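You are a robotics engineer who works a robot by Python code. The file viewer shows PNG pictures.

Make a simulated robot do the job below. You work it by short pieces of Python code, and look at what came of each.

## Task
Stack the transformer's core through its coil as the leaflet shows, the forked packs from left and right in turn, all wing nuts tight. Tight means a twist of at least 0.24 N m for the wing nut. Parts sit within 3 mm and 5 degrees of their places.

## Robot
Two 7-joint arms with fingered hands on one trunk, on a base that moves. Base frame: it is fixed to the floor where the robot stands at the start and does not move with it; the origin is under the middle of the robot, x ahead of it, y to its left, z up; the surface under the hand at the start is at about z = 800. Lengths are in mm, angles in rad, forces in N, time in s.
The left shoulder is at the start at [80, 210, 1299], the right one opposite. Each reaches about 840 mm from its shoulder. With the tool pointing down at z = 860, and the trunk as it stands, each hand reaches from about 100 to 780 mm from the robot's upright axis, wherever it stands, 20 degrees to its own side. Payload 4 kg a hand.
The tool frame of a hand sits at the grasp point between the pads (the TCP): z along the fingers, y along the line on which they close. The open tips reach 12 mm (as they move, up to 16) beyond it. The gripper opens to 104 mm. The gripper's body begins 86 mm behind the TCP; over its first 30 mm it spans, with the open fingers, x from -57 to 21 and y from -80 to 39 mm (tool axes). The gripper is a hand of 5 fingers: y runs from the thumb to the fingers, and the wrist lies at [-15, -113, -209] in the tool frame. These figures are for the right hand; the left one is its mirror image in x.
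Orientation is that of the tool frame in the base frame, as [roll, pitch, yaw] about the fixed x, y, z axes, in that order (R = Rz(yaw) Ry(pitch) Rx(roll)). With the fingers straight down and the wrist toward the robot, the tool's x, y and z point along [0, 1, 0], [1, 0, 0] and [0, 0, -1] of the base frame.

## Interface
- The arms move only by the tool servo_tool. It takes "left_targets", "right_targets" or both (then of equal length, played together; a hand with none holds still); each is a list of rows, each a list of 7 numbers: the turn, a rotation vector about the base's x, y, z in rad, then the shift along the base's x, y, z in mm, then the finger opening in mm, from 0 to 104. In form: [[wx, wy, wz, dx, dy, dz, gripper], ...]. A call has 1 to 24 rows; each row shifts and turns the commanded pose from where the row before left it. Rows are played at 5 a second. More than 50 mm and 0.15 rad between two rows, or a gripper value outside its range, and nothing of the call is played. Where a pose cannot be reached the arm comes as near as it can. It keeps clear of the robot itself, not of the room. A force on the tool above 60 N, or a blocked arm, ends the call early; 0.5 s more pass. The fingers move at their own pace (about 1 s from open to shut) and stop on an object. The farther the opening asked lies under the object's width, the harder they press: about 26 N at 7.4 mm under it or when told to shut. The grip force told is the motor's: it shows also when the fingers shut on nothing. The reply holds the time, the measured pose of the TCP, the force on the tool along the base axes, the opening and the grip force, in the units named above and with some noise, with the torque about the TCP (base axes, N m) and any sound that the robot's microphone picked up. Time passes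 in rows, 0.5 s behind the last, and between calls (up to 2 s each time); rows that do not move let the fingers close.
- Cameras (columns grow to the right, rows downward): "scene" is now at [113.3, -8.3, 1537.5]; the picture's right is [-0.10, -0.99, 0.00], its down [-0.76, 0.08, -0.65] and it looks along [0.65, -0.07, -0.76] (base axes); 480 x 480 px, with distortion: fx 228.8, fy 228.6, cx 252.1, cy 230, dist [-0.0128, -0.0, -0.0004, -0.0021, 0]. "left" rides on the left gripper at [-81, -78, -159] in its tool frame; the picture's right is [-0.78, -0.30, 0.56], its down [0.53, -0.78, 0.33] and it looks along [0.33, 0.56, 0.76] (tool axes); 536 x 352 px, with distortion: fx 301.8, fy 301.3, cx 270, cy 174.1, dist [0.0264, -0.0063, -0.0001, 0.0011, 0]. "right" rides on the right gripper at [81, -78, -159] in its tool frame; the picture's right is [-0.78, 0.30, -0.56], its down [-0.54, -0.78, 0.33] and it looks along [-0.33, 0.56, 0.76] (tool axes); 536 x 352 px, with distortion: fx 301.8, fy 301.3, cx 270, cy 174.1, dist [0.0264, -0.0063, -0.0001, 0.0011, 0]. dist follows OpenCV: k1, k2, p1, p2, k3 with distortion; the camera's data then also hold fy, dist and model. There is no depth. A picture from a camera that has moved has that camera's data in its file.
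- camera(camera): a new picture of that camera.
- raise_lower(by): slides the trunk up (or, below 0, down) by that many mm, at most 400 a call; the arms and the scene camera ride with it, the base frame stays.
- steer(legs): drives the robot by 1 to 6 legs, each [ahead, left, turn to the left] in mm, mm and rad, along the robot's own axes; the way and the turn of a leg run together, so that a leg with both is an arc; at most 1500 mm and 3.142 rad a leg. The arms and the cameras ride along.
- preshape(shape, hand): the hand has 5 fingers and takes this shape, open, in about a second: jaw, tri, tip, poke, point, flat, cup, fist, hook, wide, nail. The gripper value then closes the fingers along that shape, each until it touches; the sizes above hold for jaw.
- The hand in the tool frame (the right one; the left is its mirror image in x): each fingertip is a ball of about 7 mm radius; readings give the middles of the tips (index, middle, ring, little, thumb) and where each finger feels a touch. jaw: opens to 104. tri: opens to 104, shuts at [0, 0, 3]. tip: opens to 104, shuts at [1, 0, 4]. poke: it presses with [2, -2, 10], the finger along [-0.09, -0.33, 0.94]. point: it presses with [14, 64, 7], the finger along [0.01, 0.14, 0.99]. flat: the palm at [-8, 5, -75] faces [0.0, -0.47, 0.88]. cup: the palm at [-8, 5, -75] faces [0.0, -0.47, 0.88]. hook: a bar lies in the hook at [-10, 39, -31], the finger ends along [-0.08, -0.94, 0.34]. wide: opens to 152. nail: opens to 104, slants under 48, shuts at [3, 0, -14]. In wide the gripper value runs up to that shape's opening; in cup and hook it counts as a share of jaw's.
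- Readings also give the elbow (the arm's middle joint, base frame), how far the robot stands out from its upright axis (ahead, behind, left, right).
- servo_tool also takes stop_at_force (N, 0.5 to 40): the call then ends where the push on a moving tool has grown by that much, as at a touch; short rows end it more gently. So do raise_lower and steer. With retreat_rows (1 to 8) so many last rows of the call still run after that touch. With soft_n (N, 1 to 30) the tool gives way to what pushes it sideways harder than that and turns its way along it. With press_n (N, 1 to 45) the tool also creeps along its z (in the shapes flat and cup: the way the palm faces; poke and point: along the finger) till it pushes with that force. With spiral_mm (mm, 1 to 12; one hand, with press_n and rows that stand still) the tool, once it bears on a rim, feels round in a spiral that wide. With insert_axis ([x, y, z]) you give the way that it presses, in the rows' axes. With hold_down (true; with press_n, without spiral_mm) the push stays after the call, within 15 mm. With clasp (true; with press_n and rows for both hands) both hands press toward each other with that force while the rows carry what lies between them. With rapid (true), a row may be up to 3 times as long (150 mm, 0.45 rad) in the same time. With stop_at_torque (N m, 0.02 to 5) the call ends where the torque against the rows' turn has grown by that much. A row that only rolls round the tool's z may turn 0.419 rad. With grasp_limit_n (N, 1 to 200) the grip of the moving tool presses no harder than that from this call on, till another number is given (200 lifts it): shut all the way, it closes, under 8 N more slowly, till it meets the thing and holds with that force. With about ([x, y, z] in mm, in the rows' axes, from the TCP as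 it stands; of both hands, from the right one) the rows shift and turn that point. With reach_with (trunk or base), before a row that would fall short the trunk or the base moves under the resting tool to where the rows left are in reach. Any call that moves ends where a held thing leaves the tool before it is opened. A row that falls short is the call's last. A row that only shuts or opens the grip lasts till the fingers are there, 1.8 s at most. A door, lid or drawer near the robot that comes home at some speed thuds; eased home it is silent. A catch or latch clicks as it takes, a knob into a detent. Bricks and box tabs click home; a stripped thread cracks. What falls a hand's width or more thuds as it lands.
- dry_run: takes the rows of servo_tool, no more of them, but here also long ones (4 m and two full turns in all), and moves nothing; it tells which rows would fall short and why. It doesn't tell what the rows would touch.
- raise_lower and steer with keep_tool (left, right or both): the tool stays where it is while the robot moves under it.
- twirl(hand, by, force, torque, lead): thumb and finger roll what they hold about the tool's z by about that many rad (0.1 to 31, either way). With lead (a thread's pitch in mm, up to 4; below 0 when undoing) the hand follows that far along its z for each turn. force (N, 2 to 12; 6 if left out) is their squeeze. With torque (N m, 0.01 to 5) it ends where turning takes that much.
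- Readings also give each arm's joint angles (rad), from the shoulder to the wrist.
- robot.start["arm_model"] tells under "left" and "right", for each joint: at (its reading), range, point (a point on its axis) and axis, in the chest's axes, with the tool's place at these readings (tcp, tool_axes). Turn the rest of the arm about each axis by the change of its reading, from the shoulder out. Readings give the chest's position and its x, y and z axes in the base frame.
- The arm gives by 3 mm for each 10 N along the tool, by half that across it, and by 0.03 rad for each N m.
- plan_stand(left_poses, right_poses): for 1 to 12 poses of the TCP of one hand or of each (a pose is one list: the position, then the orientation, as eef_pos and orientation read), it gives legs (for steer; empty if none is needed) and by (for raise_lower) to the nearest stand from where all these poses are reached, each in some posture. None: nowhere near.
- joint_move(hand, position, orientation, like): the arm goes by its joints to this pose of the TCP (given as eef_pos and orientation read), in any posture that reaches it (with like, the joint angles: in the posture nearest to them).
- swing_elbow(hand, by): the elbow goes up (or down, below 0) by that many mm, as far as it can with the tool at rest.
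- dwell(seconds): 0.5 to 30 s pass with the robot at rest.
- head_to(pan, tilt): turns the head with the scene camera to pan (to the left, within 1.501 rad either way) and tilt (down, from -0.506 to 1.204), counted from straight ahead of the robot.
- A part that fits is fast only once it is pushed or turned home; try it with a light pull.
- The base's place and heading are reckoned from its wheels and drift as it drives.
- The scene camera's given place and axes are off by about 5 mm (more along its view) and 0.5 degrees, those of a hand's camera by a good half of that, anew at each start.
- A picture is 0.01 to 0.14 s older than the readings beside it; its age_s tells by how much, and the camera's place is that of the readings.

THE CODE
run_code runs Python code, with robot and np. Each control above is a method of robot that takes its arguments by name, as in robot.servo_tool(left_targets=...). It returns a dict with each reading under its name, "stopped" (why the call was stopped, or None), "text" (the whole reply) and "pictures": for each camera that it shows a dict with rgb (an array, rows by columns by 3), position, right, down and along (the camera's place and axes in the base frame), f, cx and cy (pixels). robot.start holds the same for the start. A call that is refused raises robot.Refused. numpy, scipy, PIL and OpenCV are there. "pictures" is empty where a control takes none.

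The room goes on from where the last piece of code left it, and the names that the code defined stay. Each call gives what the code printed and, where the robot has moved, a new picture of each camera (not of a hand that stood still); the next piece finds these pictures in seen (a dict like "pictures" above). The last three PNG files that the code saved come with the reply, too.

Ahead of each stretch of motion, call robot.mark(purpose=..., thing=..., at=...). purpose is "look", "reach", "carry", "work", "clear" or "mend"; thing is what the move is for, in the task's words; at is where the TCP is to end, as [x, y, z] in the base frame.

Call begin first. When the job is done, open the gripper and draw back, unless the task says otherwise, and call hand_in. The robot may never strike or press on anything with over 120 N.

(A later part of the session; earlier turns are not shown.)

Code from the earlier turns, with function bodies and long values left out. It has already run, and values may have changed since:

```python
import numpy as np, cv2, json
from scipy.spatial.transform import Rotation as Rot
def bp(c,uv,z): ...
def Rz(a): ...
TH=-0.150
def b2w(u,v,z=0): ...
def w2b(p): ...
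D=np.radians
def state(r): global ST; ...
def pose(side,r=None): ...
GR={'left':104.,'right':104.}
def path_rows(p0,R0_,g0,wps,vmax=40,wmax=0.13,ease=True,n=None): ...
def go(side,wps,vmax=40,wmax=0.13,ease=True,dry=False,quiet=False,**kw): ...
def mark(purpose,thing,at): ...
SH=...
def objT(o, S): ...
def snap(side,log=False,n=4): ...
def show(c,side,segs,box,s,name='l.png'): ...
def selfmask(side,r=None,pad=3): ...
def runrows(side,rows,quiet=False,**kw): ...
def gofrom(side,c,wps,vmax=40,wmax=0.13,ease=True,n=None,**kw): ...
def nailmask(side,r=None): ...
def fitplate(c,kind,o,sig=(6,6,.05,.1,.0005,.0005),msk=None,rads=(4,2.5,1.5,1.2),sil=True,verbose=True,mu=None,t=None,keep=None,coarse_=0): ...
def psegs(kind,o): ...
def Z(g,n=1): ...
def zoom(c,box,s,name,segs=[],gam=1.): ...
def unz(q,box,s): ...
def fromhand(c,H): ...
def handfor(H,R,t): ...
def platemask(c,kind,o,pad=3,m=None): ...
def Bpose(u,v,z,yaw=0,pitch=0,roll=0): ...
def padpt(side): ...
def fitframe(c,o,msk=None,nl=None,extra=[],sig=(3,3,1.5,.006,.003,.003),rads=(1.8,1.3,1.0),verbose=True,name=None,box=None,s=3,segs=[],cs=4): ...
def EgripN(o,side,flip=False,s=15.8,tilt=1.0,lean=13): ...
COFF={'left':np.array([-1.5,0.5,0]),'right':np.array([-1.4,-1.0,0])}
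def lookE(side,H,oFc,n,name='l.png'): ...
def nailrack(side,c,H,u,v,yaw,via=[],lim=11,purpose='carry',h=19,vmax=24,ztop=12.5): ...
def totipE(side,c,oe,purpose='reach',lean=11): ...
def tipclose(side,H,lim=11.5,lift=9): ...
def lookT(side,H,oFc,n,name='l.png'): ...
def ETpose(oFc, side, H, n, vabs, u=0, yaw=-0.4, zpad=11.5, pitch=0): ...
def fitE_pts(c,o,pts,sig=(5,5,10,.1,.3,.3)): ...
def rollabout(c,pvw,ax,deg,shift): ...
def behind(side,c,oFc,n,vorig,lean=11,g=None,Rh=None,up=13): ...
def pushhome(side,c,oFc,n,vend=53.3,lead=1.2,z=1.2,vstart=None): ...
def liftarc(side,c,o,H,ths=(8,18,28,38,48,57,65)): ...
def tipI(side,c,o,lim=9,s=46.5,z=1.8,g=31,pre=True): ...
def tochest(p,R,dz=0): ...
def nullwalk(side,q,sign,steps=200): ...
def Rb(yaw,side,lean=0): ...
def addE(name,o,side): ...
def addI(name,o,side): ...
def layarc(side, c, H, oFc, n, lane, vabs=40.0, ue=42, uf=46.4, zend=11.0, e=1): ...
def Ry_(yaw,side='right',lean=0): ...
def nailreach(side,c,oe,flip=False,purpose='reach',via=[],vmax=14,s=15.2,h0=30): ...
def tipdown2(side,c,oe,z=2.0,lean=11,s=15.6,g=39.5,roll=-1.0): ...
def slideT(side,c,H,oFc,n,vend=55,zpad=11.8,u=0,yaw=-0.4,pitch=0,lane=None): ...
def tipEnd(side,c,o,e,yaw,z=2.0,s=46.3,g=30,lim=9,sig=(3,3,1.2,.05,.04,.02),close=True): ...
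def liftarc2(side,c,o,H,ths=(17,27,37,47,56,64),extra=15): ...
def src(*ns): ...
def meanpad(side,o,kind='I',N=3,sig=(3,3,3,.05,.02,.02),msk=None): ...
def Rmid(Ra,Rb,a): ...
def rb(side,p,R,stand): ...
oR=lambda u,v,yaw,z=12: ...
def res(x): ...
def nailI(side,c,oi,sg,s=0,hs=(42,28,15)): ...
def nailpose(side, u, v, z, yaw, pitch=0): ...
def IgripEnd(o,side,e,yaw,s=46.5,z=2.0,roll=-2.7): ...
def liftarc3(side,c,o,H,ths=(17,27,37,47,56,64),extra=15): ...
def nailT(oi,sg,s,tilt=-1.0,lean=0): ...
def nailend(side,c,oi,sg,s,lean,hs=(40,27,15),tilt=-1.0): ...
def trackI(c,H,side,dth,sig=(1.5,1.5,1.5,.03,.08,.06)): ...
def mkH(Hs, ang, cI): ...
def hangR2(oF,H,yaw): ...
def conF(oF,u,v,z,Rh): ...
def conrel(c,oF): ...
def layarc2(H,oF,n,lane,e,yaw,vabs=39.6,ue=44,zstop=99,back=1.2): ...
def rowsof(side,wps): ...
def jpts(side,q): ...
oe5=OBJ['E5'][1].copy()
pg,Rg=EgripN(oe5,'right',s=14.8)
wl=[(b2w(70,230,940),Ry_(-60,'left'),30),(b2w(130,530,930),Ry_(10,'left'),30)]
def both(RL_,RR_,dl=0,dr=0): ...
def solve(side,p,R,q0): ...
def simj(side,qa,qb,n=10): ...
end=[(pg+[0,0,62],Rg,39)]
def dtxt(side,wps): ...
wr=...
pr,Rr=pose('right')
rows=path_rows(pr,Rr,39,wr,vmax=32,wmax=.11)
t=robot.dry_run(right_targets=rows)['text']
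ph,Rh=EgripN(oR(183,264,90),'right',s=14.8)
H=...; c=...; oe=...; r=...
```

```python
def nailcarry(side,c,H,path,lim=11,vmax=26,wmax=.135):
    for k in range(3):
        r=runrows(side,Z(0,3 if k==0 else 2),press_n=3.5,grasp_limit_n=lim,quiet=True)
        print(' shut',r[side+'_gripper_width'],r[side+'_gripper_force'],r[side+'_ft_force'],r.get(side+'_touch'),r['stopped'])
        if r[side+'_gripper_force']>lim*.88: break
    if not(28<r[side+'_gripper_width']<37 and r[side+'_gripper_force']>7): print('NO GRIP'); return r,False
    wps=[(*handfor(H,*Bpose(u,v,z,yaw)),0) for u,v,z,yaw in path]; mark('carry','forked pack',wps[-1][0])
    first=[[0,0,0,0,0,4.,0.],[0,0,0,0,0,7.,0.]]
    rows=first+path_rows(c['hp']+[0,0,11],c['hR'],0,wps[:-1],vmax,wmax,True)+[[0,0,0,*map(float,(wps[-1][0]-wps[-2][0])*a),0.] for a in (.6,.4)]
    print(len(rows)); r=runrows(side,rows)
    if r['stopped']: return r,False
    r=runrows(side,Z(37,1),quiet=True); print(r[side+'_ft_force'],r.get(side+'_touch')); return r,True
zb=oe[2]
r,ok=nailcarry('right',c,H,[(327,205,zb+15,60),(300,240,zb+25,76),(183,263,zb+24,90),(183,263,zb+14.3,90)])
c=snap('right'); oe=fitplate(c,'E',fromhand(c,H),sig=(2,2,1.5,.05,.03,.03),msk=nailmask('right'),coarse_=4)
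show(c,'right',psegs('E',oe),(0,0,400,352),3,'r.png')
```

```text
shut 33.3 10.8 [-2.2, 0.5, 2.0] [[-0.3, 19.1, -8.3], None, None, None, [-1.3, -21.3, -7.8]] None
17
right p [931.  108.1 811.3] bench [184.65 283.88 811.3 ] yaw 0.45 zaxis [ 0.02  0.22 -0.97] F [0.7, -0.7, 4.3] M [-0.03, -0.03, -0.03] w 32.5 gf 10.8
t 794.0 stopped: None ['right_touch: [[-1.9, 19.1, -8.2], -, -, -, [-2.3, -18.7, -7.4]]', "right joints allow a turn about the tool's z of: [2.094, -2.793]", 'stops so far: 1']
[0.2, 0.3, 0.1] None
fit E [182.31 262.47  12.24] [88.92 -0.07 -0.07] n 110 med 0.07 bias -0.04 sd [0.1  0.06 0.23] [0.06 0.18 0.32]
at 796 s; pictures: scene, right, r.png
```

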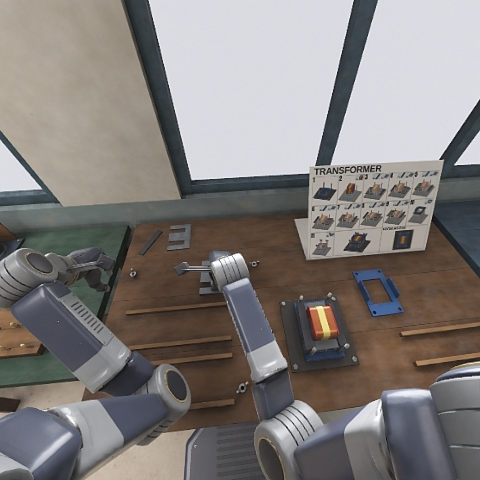

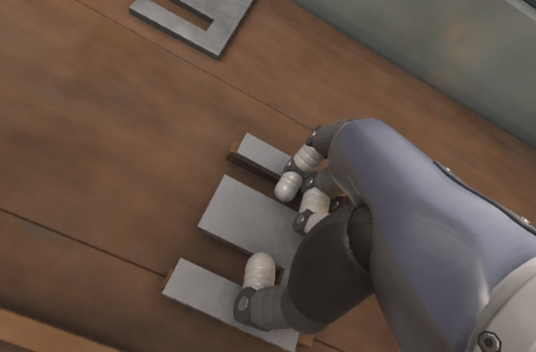

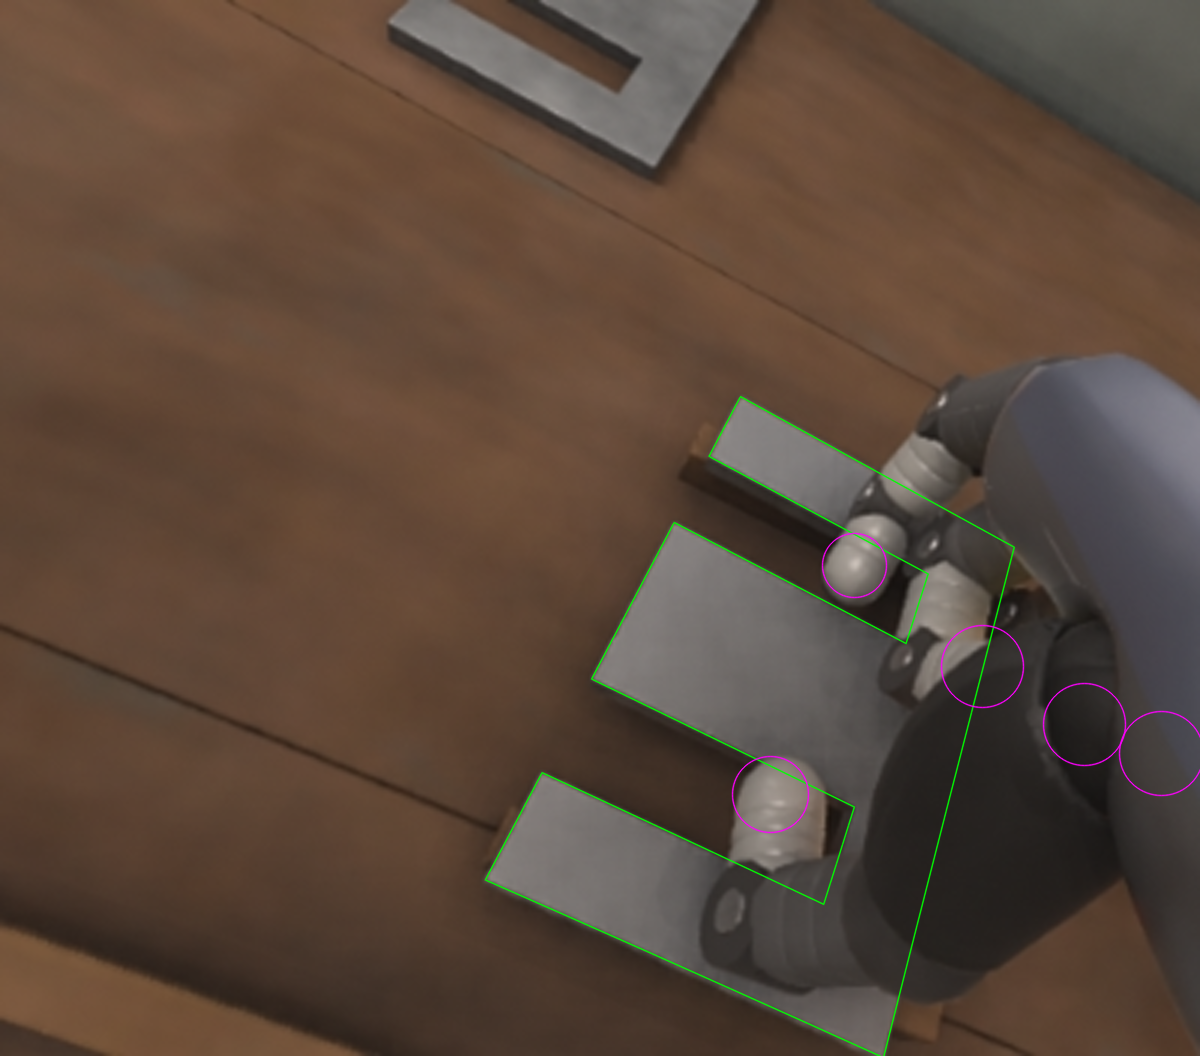

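```python
c,oe=totipE('right',c,oe)
c,oe,H,r=tipdown2('right',c,oe,z=2.2)
show(c,'right',psegs('E',oe),(0,0,400,352),3,'r.png'); print(r['right_joint angles'],w2b(np.array(r['right_elbow'])))
oF0=np.array([0.,7.5,-1.2,D(.55),0,-.004])
def wayE6(H):
    pA,RA=handfor(H,*Bpose(150,190,85,90)); pB,RB=handfor(H,*Bpose(75,40,108,90)); pC,RC=handfor(H,*Bpose(15,-125,106,90,3))
    return [(pA,RA,0),(pB,RB,0),(pC,RC,0),(*ETpose(oF0,'right',H,6,140,pitch=6,zpad=18),0),(*ETpose(oF0,'right',H,6,116,pitch=6.5),0)]
print(dtxt('right',wayE6(H)+[(*ETpose(oF0,'right',H,6,56,pitch=6.5),0)]))
```

```text
fit E [182.13 264.43  12.98] [88.79  0.1  -0.1 ] n 154 med 0.05 bias -0.02 sd [0.12 0.06 0.32] [0.06 0.24 0.24]
fit E [181.31 262.92  12.85] [88.76  0.01  0.04] n 142 med 0.05 bias -0.04 sd [0.09 0.07 0.22] [0.05 0.19 0.29]
down None [0.4, -0.2, -0.7] [None, None, None, None, [0.6, -37.4, -0.4]]
fit E [182.09 262.93  11.9 ] [88.73 -0.04  0.21] n 135 med 0.08 bias -0.07 sd [0.09 0.07 0.18] [0.05 0.17 0.25]
pinch in E [15.77  0.04  3.42] thumb [15.77 19.05  3.44] index [ 15.8  -18.97   3.21]
fit E [181.29 263.06  12.45] [88.77 -0.03  0.11] n 136 med 0.07 bias -0.05 sd [0.09 0.06 0.18] [0.05 0.16 0.26]
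pinch in E [15.59  0.06  2.2 ] thumb [15.6  19.06  2.23] index [ 15.62 -18.95   1.98]
[-1.382, 0.497, 1.011, 1.485, -0.534, -1.068, 0.469] [-210.01  132.2   946.6 ]
every row is in reach
at 802 s; pictures: scene, right, r.png
```

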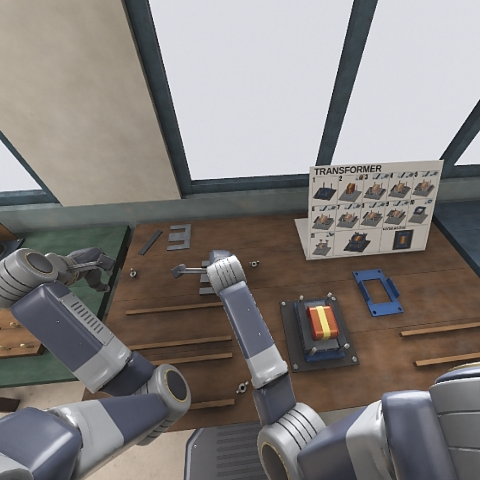

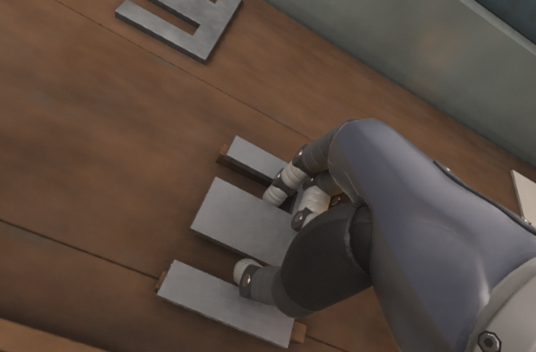

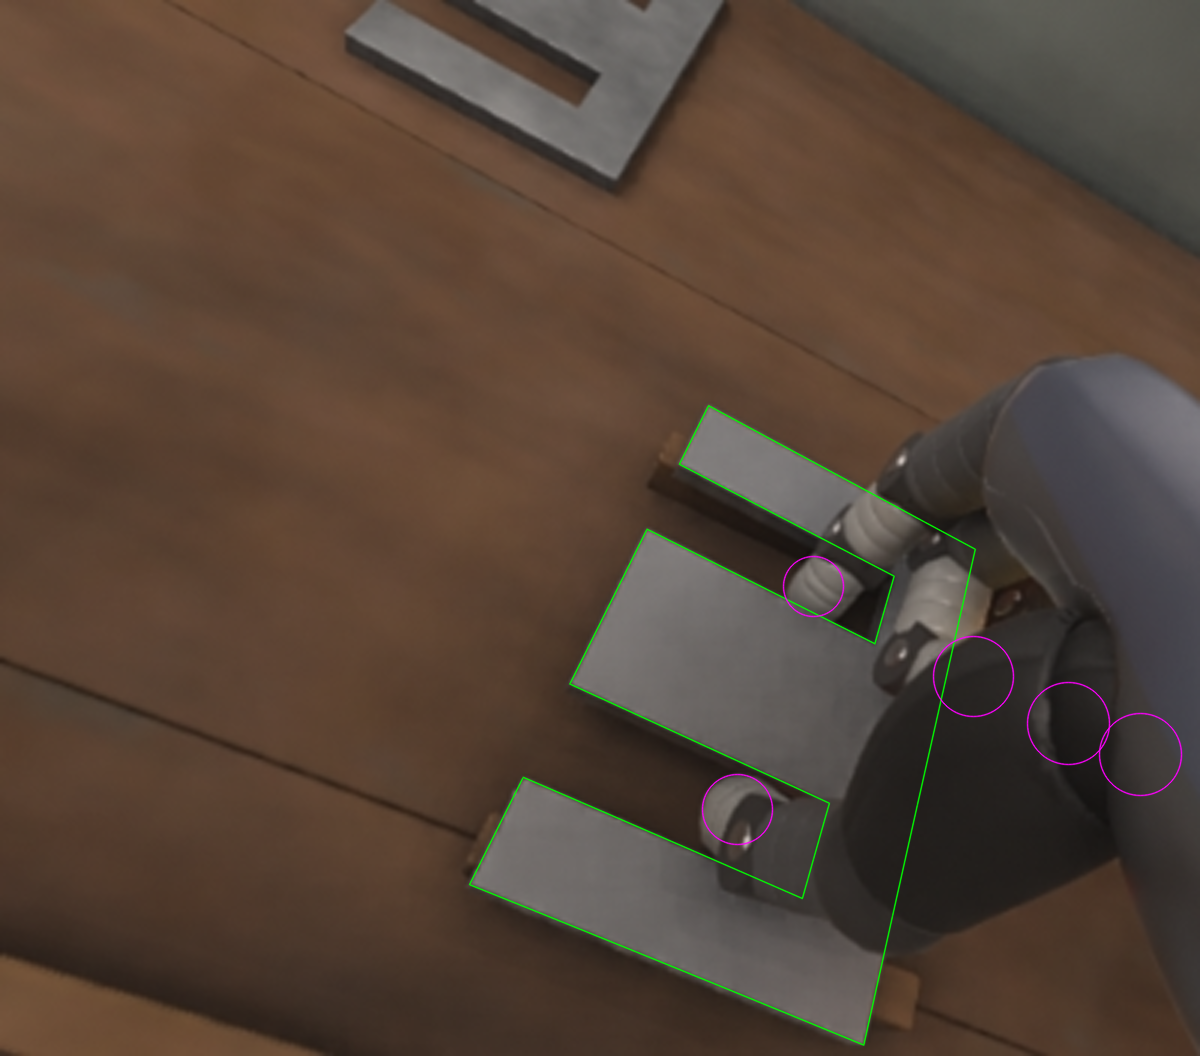

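```python
c,o,H,r=tipclose('right',H)
pz=H[0].T@(padpt('right')-H[1])
if 1.0<pz[2]<4 and r['right_gripper_force']>9:
    mark('carry','forked pack',ETpose(oF0,'right',H,6,56,pitch=6.5)[0])
    wps=[(c['hp']+[0,0,18]+Rz(TH)@np.array([-3,-10,0]),c['hR'],0)]+wayE6(H)
    rows=path_rows(c['hp'],c['hR'],0,wps,vmax=26); print(len(rows))
    t=robot.dry_run(right_targets=rows[:24])['text']; print(t[:200])
    if t.startswith('every'):
        r=runrows('right',rows[:24])
        if len(rows)>24 and not r['stopped']: r=runrows('right',rows[24:])
        print(r['right_joint angles'])
        c=snap('right'); oFc=fitframe(c,oF0,platemask(c,'E',fromhand(c,H),m=selfmask('right')),nl=6,cs=6)
        c,o,H,oFc=lookT('right',H,oFc,6,'r.png')
```

```text
shut 33.5 11.5 [[-0.7, 19.2, 4.4], None, None, None, [-0.3, -18.7, 3.0]] [0.5, 0.4, 0.5]
right p [929.4 103.7 827.3] bench [183.73 279.29 827.3 ] yaw -1.53 zaxis [ 0.05  0.18 -0.98] F [0.5, -0.6, -3.4] M [0.04, 0.0, 0.0] w 33.3 gf 11.9
t 803.8 stopped: None ['right_touch: [[-0.3, 18.4, 4.2], -, -, -, [0.6, -18.3, 2.0]]', "right joints allow a turn about the tool's z of: [2.443, -3.142]", 'stops so far: 1']
fit E [180.52 261.21  21.09] [88.71  0.12  1.34] n 134 med 0.08 bias -0.07 sd [0.09 0.06 0.18] [0.05 0.16 0.27]
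pinch in E [15.67 -0.23  2.06] lean 12.1
21
every row is in reach
right fingertips at the last pose, as now bent (base frame): [[719.0, -237.0, 866.0], [690.0, -248.0, 926.0], [685.0, -264.0, 931.0], [682.0, -276.0, 935.0], [672.0, -230.0, 866.
right p [890.4  37.3 890.4] bench [155.09 207.81 890.4 ] yaw -0.28 zaxis [ 0.05  0.2  -0.98] F [-0.2, -0.9, 0.5] M [0.0, 0.02, 0.0] w 11.5 gf 0.1
t 805.4 stopped: stopped in row 6 (right hand): the held thing left the tool; the commanded pose is now the measured one ["right joints allow a turn about the tool's z of: [3.142, -4.014]", 'stops so far: 1', 'stopped in row 6 (right hand): the held thing left the tool; the commanded pose is now the measured one']
[-1.4, 0.403, 1.063, 1.874, -0.354, -1.353, 0.274]
code161:46: RuntimeWarning: Mean of empty slice.
  sc_=(e/(e+6)).mean(0)-0.002*((g.T/sig[:3])**2).sum(1); o[:3]+=g[:,np.argmax(sc_)]
numpy/_core/_methods.py:136: RuntimeWarning: invalid value encountered in divide
  ret = um.true_divide(
frame [ 0.   7.5 -1.2] [ 0.55  0.   -0.23] n 0 / 0 med nan sd [3.  3.  1.5]
frame [-0.   7.5 -1.2] [ 0.55  0.   -0.23] n 0 / 0 med nan sd [3.  3.  1.5]
fit E [150.69 191.44  84.3 ] [89.15  0.73  0.09] n 16 med 0.08 bias -0.03 sd [0.82 0.66 1.29] [1.61 3.15 2.99]
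pinch in E [15.52 -2.29  3.49] lean 12.3
rel [152.79 182.49  84.89  88.6    0.1    0.96] pad [155.51 197.95  88.31]
at 806 s; pictures: scene, right, r.png
```

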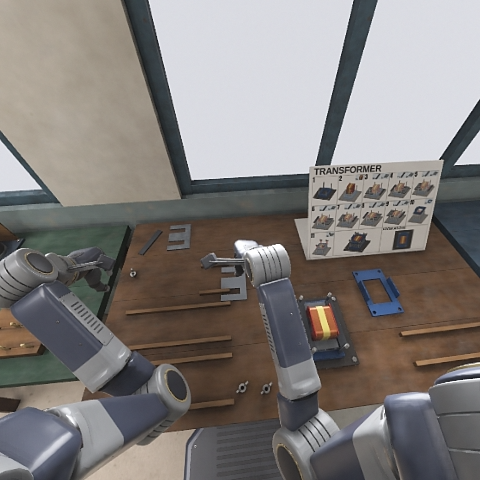

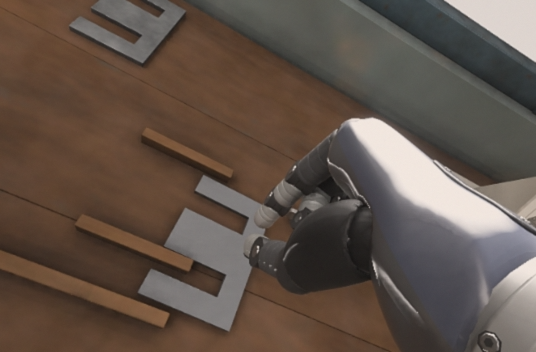

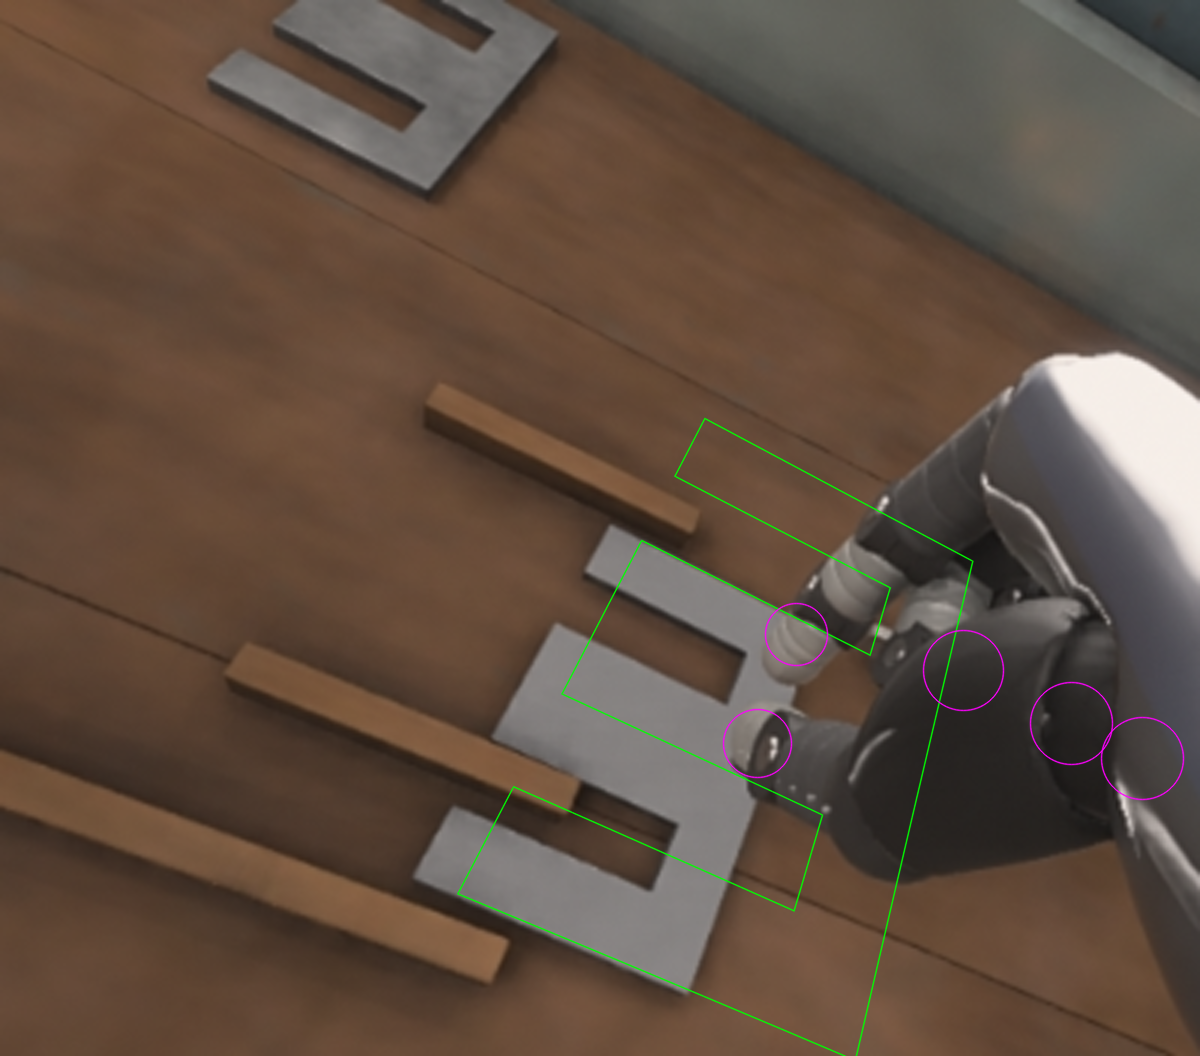

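```python
c=snap('right'); Bq=(0,0)
pts=[((57.15,57.15,6),unz((415,876),Bq,3)),((57.15,38.1,6),unz((453,806),Bq,3)),((57.15,19.05,6),unz((493,736),Bq,3)),((57.15,-19.05,6),unz((556,623),Bq,3)),((57.15,-57.15,6),unz((612,524),Bq,3)),((-19,57.15,6),unz((689,992),Bq,3))]
oe=fitE_pts(c,[155,205,-1.5,D(90),0,0],pts,sig=(20,20,3,.3,.05,.05))
oe=fitplate(c,'E',oe,sig=(2,2,1.5,.05,.02,.02),msk=selfmask('right'))
R,t=objT(oe,SH)
for q in [(580,783),(568,810),(248,643),(224,675),(700,508),(693,535),(508,940),(492,975)]:
    P_=bp(c,unz(q,Bq,3),800+oe[2]+14); print(w2b(P_),R.T@(P_-t))
show(c,'right',psegs('E',oe),(100,150,300,352),6,'r.png')
```

```text
res [-0.3  0.2  0.6 -0.7 -0.4  0.7  0.2 -0.2 -0.2  0.  -0.   0. ]
fit E [160.94 201.75  -1.24] [88.81 -0.02 -0.13] n 193 med 0.05 bias 0.0 sd [0.1  0.06 0.27] [0.06 0.2  0.37]
[139.47 232.62 812.76] [30.44 22.11 13.94]
[131.98 232.53 812.76] [30.2  29.6  13.94]
[139.18 321.69 812.76] [119.48  24.25  13.74]
[130.06 321.64 812.76] [119.24  33.36  13.74]
[234.71 234.31 812.76] [ 34.12 -73.08  13.9 ]
[224.29 232.73 812.76] [ 32.32 -62.69  13.91]
[ 99.28 232.63 812.76] [29.62 62.29 13.95]
[ 91.39 232.62 812.76] [29.44 70.18 13.95]
at 806 s; pictures: r.png
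```

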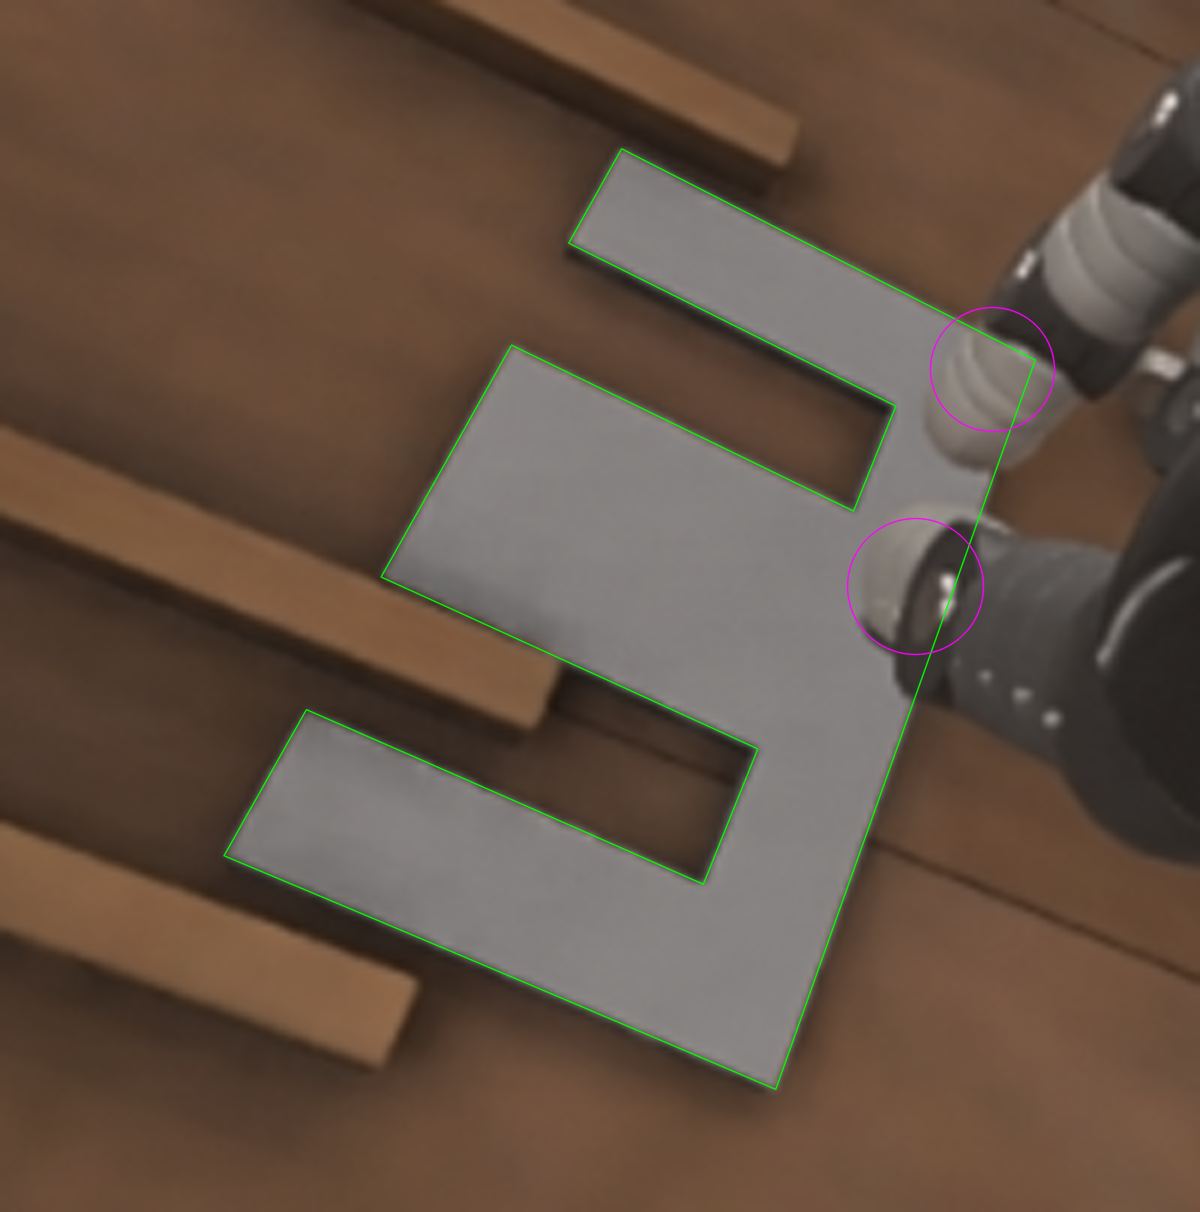

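```python
pg,Rg=EgripN(oe,'right',s=14.5); mark('mend','forked pack',pg)
r=gofrom('right',c,[(pg+[0,0,62],Rg,37)],vmax=16,quiet=True)
r=state(robot.preshape(shape='nail',hand='right')); GR['right']=104
c=snap('right'); oe=fitplate(c,'E',oe,sig=(3,3,1.5,.05,.005,.005),msk=nailmask('right'),coarse_=4)
c,oe,H,r=nailreach('right',c,oe,flip=False,s=14.5,purpose='mend',h0=34)
show(c,'right',psegs('E',oe),(0,0,400,352),3,'r.png')
```

```text
fit E [159.43 201.04  -1.6 ] [88.76  0.13 -0.1 ] n 154 med 0.06 bias -0.02 sd [0.1  0.06 0.3 ] [0.06 0.21 0.2 ]
fit E [162.09 201.81  -2.22] [88.79  0.17 -0.22] n 138 med 0.08 bias -0.08 sd [0.08 0.07 0.21] [0.05 0.19 0.27]
fit E [160.58 202.33  -1.7 ] [88.81  0.06 -0.26] n 122 med 0.08 bias -0.04 sd [0.09 0.07 0.21] [0.05 0.2  0.32]
down: pinch in E [15.01 -0.62  3.73] [-0.2, -1.0, 4.7] [1.8, 24.7, -13.6] [1.9, -25.3, -15.2]
  touch in E [ 16.43 -37.26   7.07]
  touch in E [15.51 37.75  6.9 ]
at 812 s; pictures: scene, right, r.png
```

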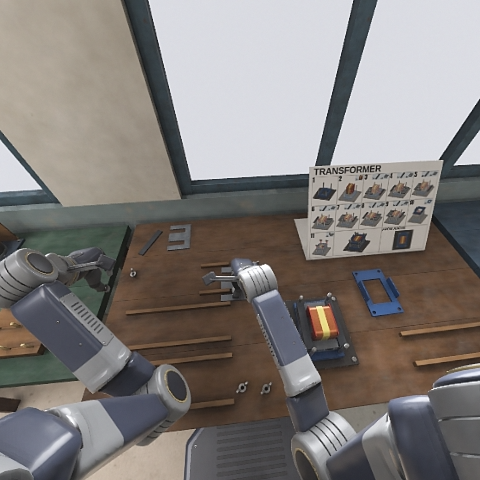

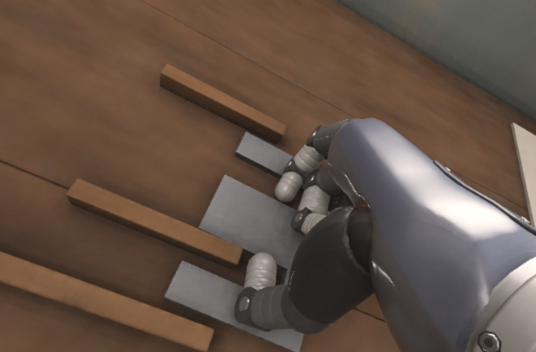

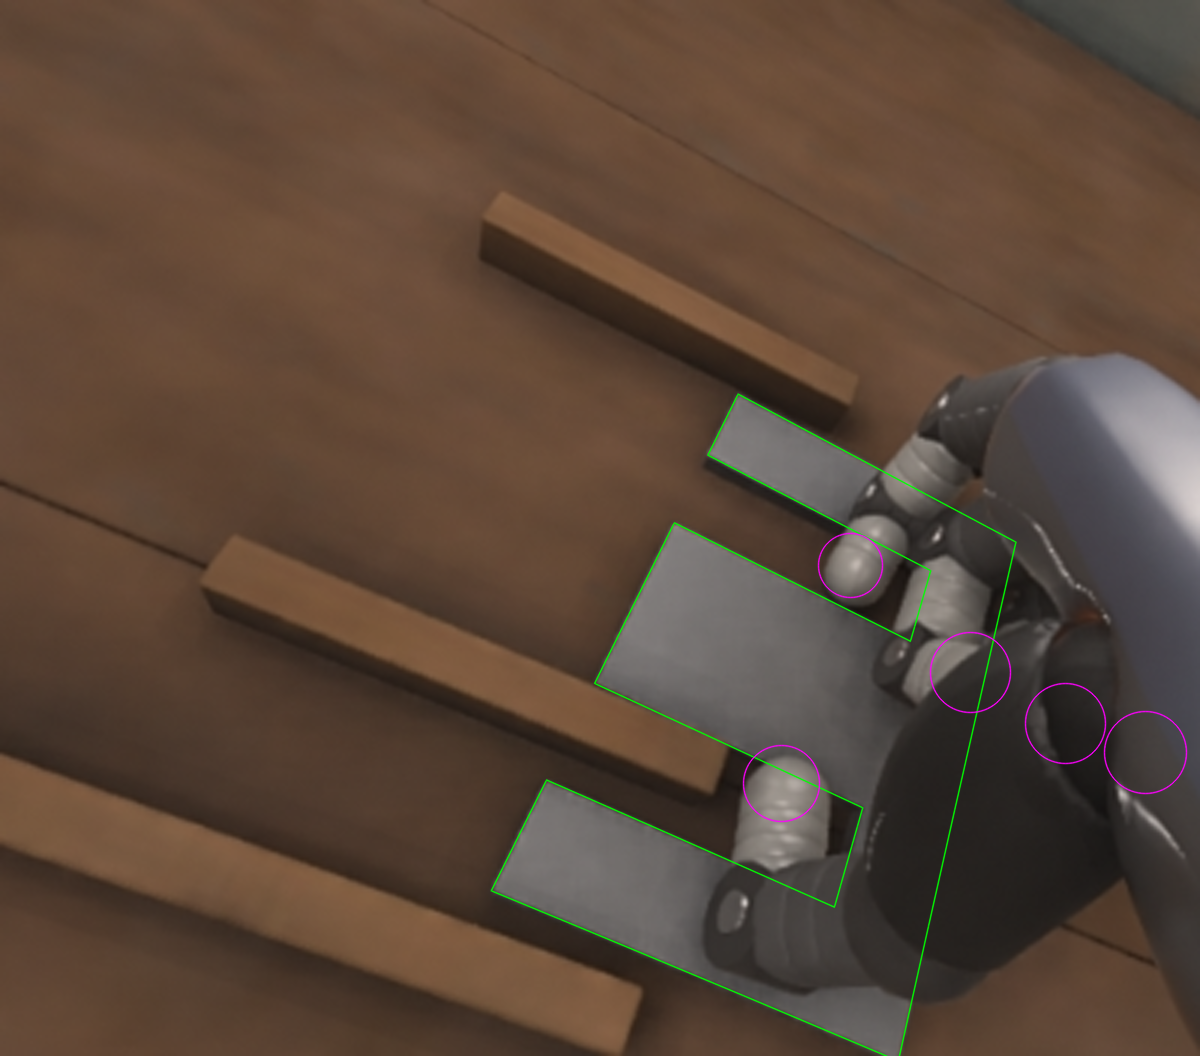

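```python
def smooth_rows(p0,R0_,wps,g=0,vmax=22,vz=7,wmax=.11,acc=5.):
    # rows through the waypoints with limited speed, rise and change of speed
    Ps=[p0]+[np.array(w[0],float) for w in wps]; Rs=[R0_]+[w[1] for w in wps]
    n=len(wps); ds=[np.linalg.norm(Ps[i+1]-Ps[i]) for i in range(n)]; an=[np.linalg.norm(Rot.from_matrix(Rs[i+1]@Rs[i].T).as_rotvec()) for i in range(n)]
    Ls=[max(ds[i]/vmax,abs(Ps[i+1][2]-Ps[i][2])/vz,an[i]/wmax,1e-3) for i in range(n)]; cum=np.r_[0,np.cumsum(Ls)]; T=cum[-1]
    k=max(1,int(round(max(ds[0]/Ls[0],ds[-1]/Ls[-1])/acc))); m=int(np.ceil(T)); 
    def at(x):
        i=min(max(np.searchsorted(cum,x-1e-9)-1,0),n-1); a=min(max((x-cum[i])/Ls[i],0),1)
        return Ps[i]+a*(Ps[i+1]-Ps[i]),Rot.from_rotvec(a*Rot.from_matrix(Rs[i+1]@Rs[i].T).as_rotvec())*Rot.from_matrix(Rs[i])
    S=[at(T*j/m) for j in range(m+1)]; S=[S[0]]*(k-1)+S+[S[-1]]*(k-1); out=[]
    for j in range(1,len(S)-k+1):
        W=S[j:j+k]; out.append((np.mean([w[0] for w in W],0),Rot.concatenate([w[1] for w in W]).mean().as_matrix()))
    rows=[]; pp,RR=p0,R0_
    for p,R in out: rows.append([float(v) for v in (*Rot.from_matrix(R@RR.T).as_rotvec(),*(p-pp),g)]); pp,RR=p,R
    return rows
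def nailshutE(side,lim=11):
    for k in range(3):
        r=runrows(side,Z(0,3 if k==0 else 2),press_n=3.5,grasp_limit_n=lim,quiet=True)
        print(' shut',r[side+'_gripper_width'],r[side+'_gripper_force'],r[side+'_ft_force'],r.get(side+'_touch'),r['stopped'])
        if r[side+'_gripper_force']>lim*.88: break
    return r,(28<r[side+'_gripper_width']<37 and r[side+'_gripper_force']>7)
zb=oe[2]
wps=[(c['hp']+[0,0,25],c['hR'],0),(*handfor(H,*Bpose(182.5,255,zb+24,90)),0),(*handfor(H,*Bpose(182.5,255,zb+14.8,90)),0)]
rows=smooth_rows(c['hp'],c['hR'],wps,vmax=15,vz=7,acc=3.6); print(np.round(rows,1)[:,3:6].tolist())
r,ok=nailshutE('right')
if ok:
    r=runrows('right',rows)
    if not r['stopped']: r=runrows('right',Z(37,1),quiet=True); print(r['right_ft_force'],r.get('right_touch'))
c=snap('right'); oe=fitplate(c,'E',fromhand(c,H),sig=(2,2,1.5,.05,.03,.03),msk=nailmask('right'),coarse_=4)
show(c,'right',psegs('E',oe),(0,0,400,352),3,'r.png')
```

```text
[[0.0, 0.0, 3.4], [0.0, 0.0, 6.8], [0.0, 0.0, 6.8], [1.1, 1.8, 5.7], [4.8, 8.1, 2.2], [7.4, 12.4, -0.3], [7.4, 12.4, -0.3], [6.1, 10.2, -1.5], [2.4, 4.0, -4.7], [0.0, 0.0, -3.4]]
 shut 32.8 11.2 [-0.3, -0.7, 3.9] [[-1.0, 19.0, -8.5], None, None, None, [-0.6, -20.7, -7.1]] None
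right p [913.8  96.3 818.7] bench [169.41 269.64 818.7 ] yaw 0.57 zaxis [ 0.01  0.22 -0.98] F [-14.8, 5.1, -0.1] M [0.02, -0.07, -0.08] w 23.6 gf 10.7
t 815.3 stopped: stopped in row 9 (right hand): the held thing left the tool; the commanded pose is now the measured one ['right_touch: [-, -, -, -, [1.5, -19.2, -3.2]]', "right joints allow a turn about the tool's z of: [2.443, -3.316]", 'stops so far: 1', 'stopped in row 9 (right hand): the held thing left the tool; the commanded pose is now the measured one']
fit E [166.14 250.83  21.93] [91.04  1.84 -0.42] n 60 med 0.08 bias 0.04 sd [0.18 0.17 0.37] [0.09 0.36 0.6 ]
at 816 s; pictures: scene, right, r.png
```

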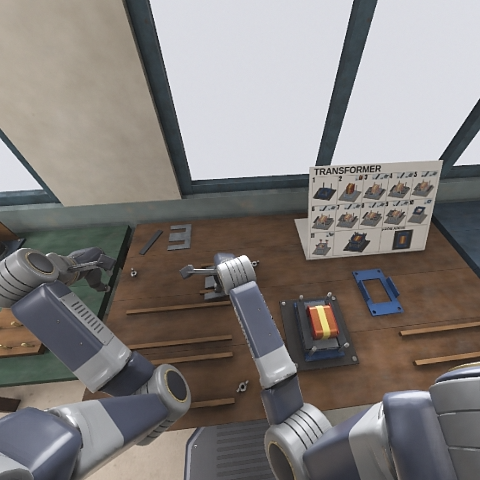

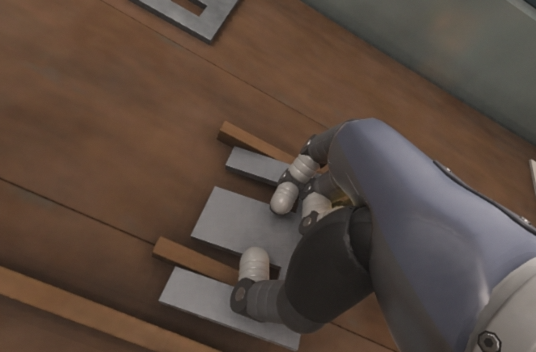

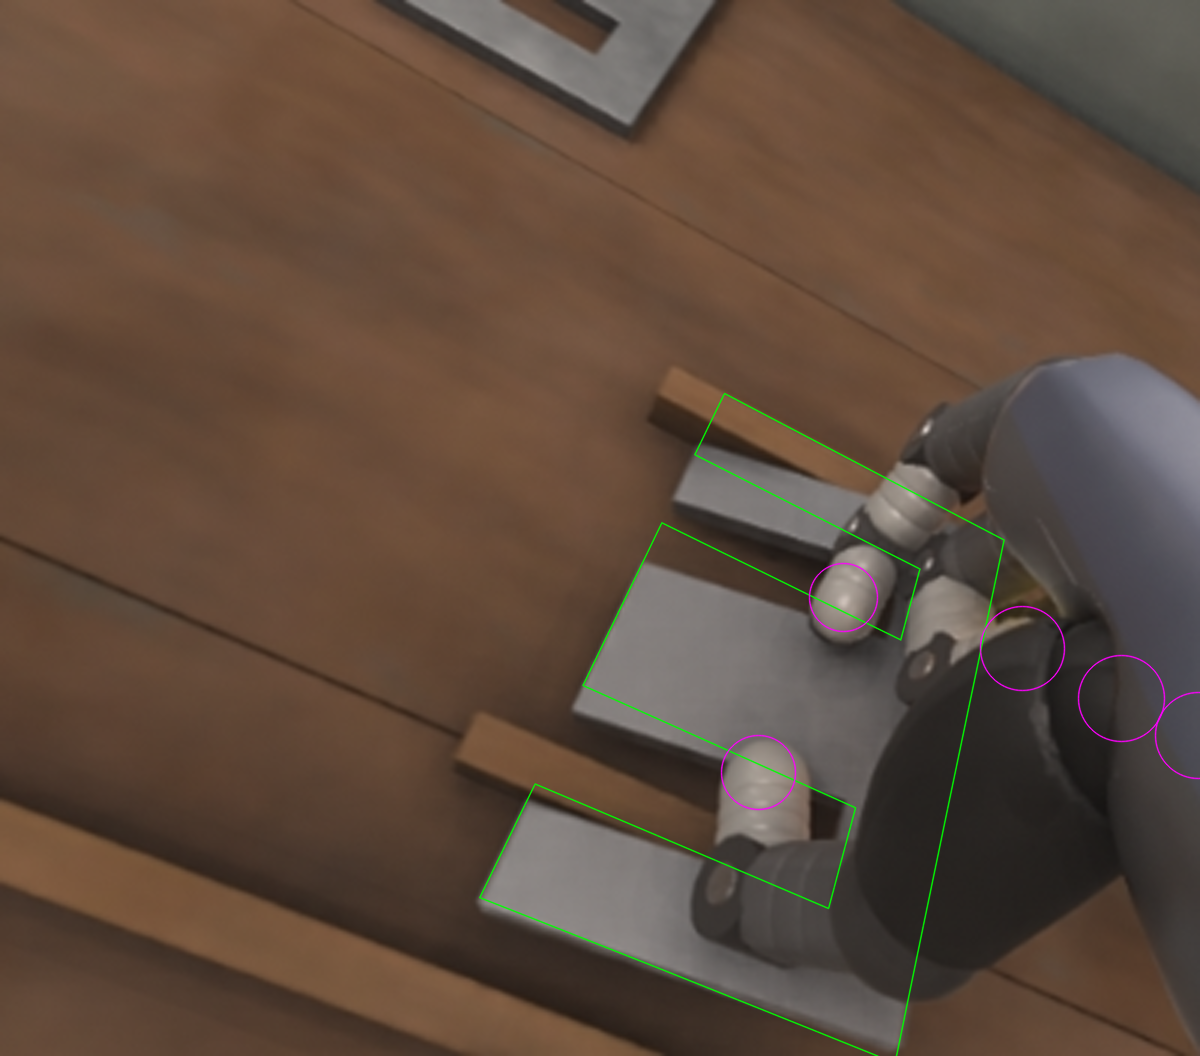

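```python
pts=[((57.15,57.15,6),unz((480,900),Bq,3)),((57.15,38.1,6),unz((528,802),Bq,3)),((57.15,19.05,6),unz((574,705),Bq,3)),((57.15,-19.05,6),unz((645,562),Bq,3)),((57.15,-38.1,6),unz((675,497),Bq,3)),((57.15,-57.15,6),unz((700,445),Bq,3)),((-19,57.15,6),unz((898,1048),Bq,3))]
oe=fitE_pts(c,[166,250,14,D(92),D(8),0],pts,sig=(20,20,10,.3,.3,.3))
oe=fitplate(c,'E',oe,sig=(2,2,2,.05,.05,.05),msk=nailmask('right'))
R,t=objT(oe,SH)
for X in [(57.15,57.15,0),(-19,57.15,0),(57.15,-57.15,0),(-19,-57.15,0),(57.15,19,0),(0,30,0)]: print(X,w2b(R@np.array(X)+t))
for T in np.array(ST['right_fingertips'])[[0,4]]: print(R.T@(c['hp']+c['hR']@(T+COFF['right'])-t))
show(c,'right',psegs('E',oe),(100,80,360,352),4,'r.png')
```

```text
res [-0.2  0.5  0.6 -1.4 -0.3  1.  -0.1 -0.5 -0.2  0.7  0.3 -0.4 -0.  -0. ]
fit E [167.09 250.73  18.2 ] [91.73  5.48 14.77] n 128 med 0.07 bias -0.01 sd [0.07 0.07 0.28] [0.05 0.16 0.36]
(57.15, 57.15, 0) [107.84 304.94 809.05]
(-19, 57.15, 0) [110.99 231.36 828.44]
(57.15, -57.15, 0) [221.61 306.96 798.26]
(-19, -57.15, 0) [224.76 233.39 817.64]
(57.15, 19, 0) [145.81 305.61 805.45]
(0, 30, 0) [137.23 250.2  821.04]
[ 10.76 -14.27  21.84]
[16.41 24.3  15.78]
at 816 s; pictures: r.png
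```

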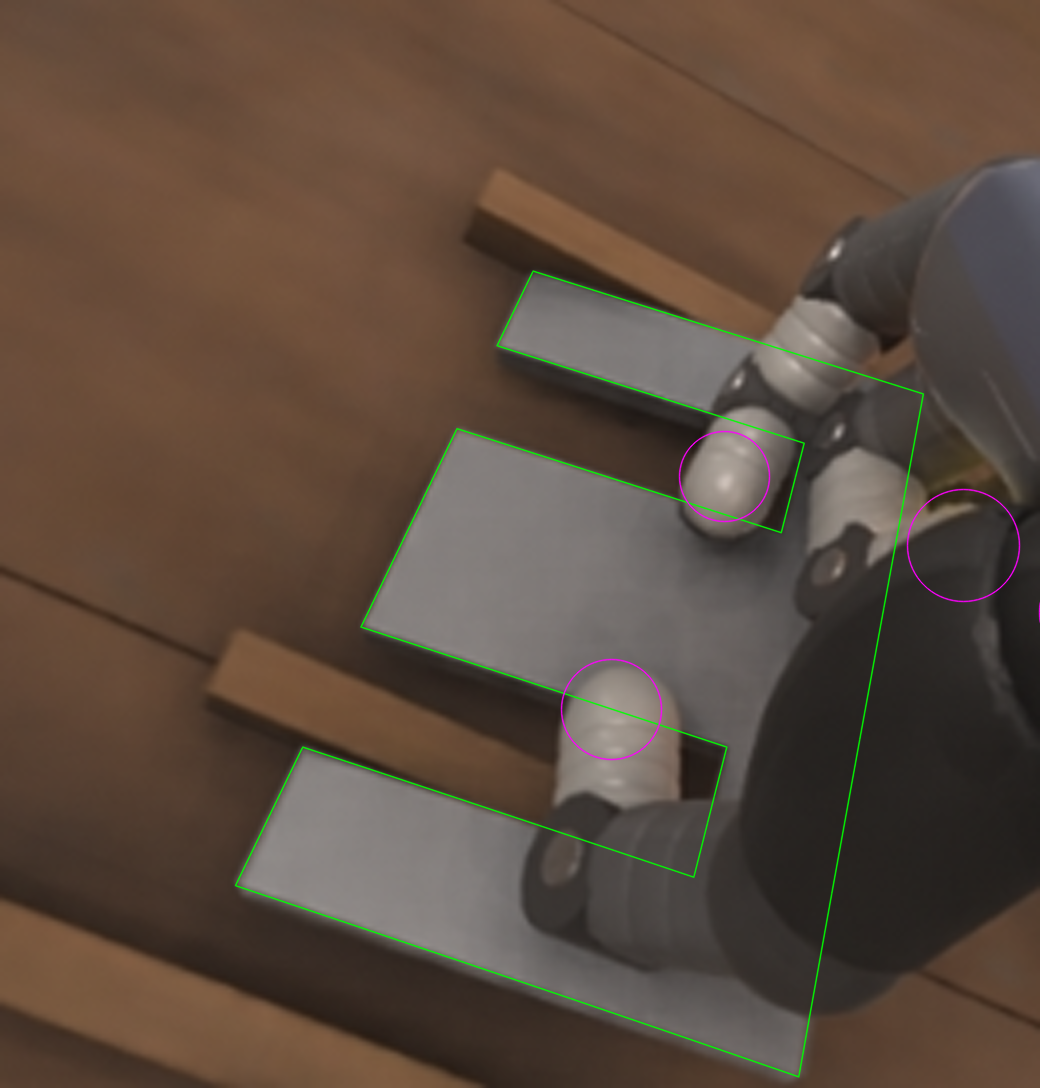

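```python
mark('mend','forked pack',c['hp']+Rz(TH)@np.array([-3,0,-4]))
d=Rz(TH)@np.array([-3,0,-4.])
r=runrows('right',[[0,0,0,*map(float,d*.5),0.],[0,0,0,*map(float,d*.5),37.]]+Z(37,1))
c=snap('right'); zoom(c,(100,80,360,352),4,'r.png',gam=.8); print(r['right_fingertips'])
```

```text
right p [917.   92.8 813.3] bench [173.09 266.66 813.3 ] yaw 0.23 zaxis [ 0.01  0.22 -0.98] F [-0.5, 0.2, -0.2] M [-0.03, -0.01, 0.0] w 36.3 gf 0.1
t 816.9 stopped: None ["right joints allow a turn about the tool's z of: [2.443, -3.316]", 'stops so far: 1']
[[1.9, 26.3, -14.4], [-9.9, -3.8, -46.3], [-25.1, -7.2, -56.4], [-36.0, -9.4, -61.9], [0.8, -25.6, -14.9]]
at 817 s; pictures: scene, right, r.png
```

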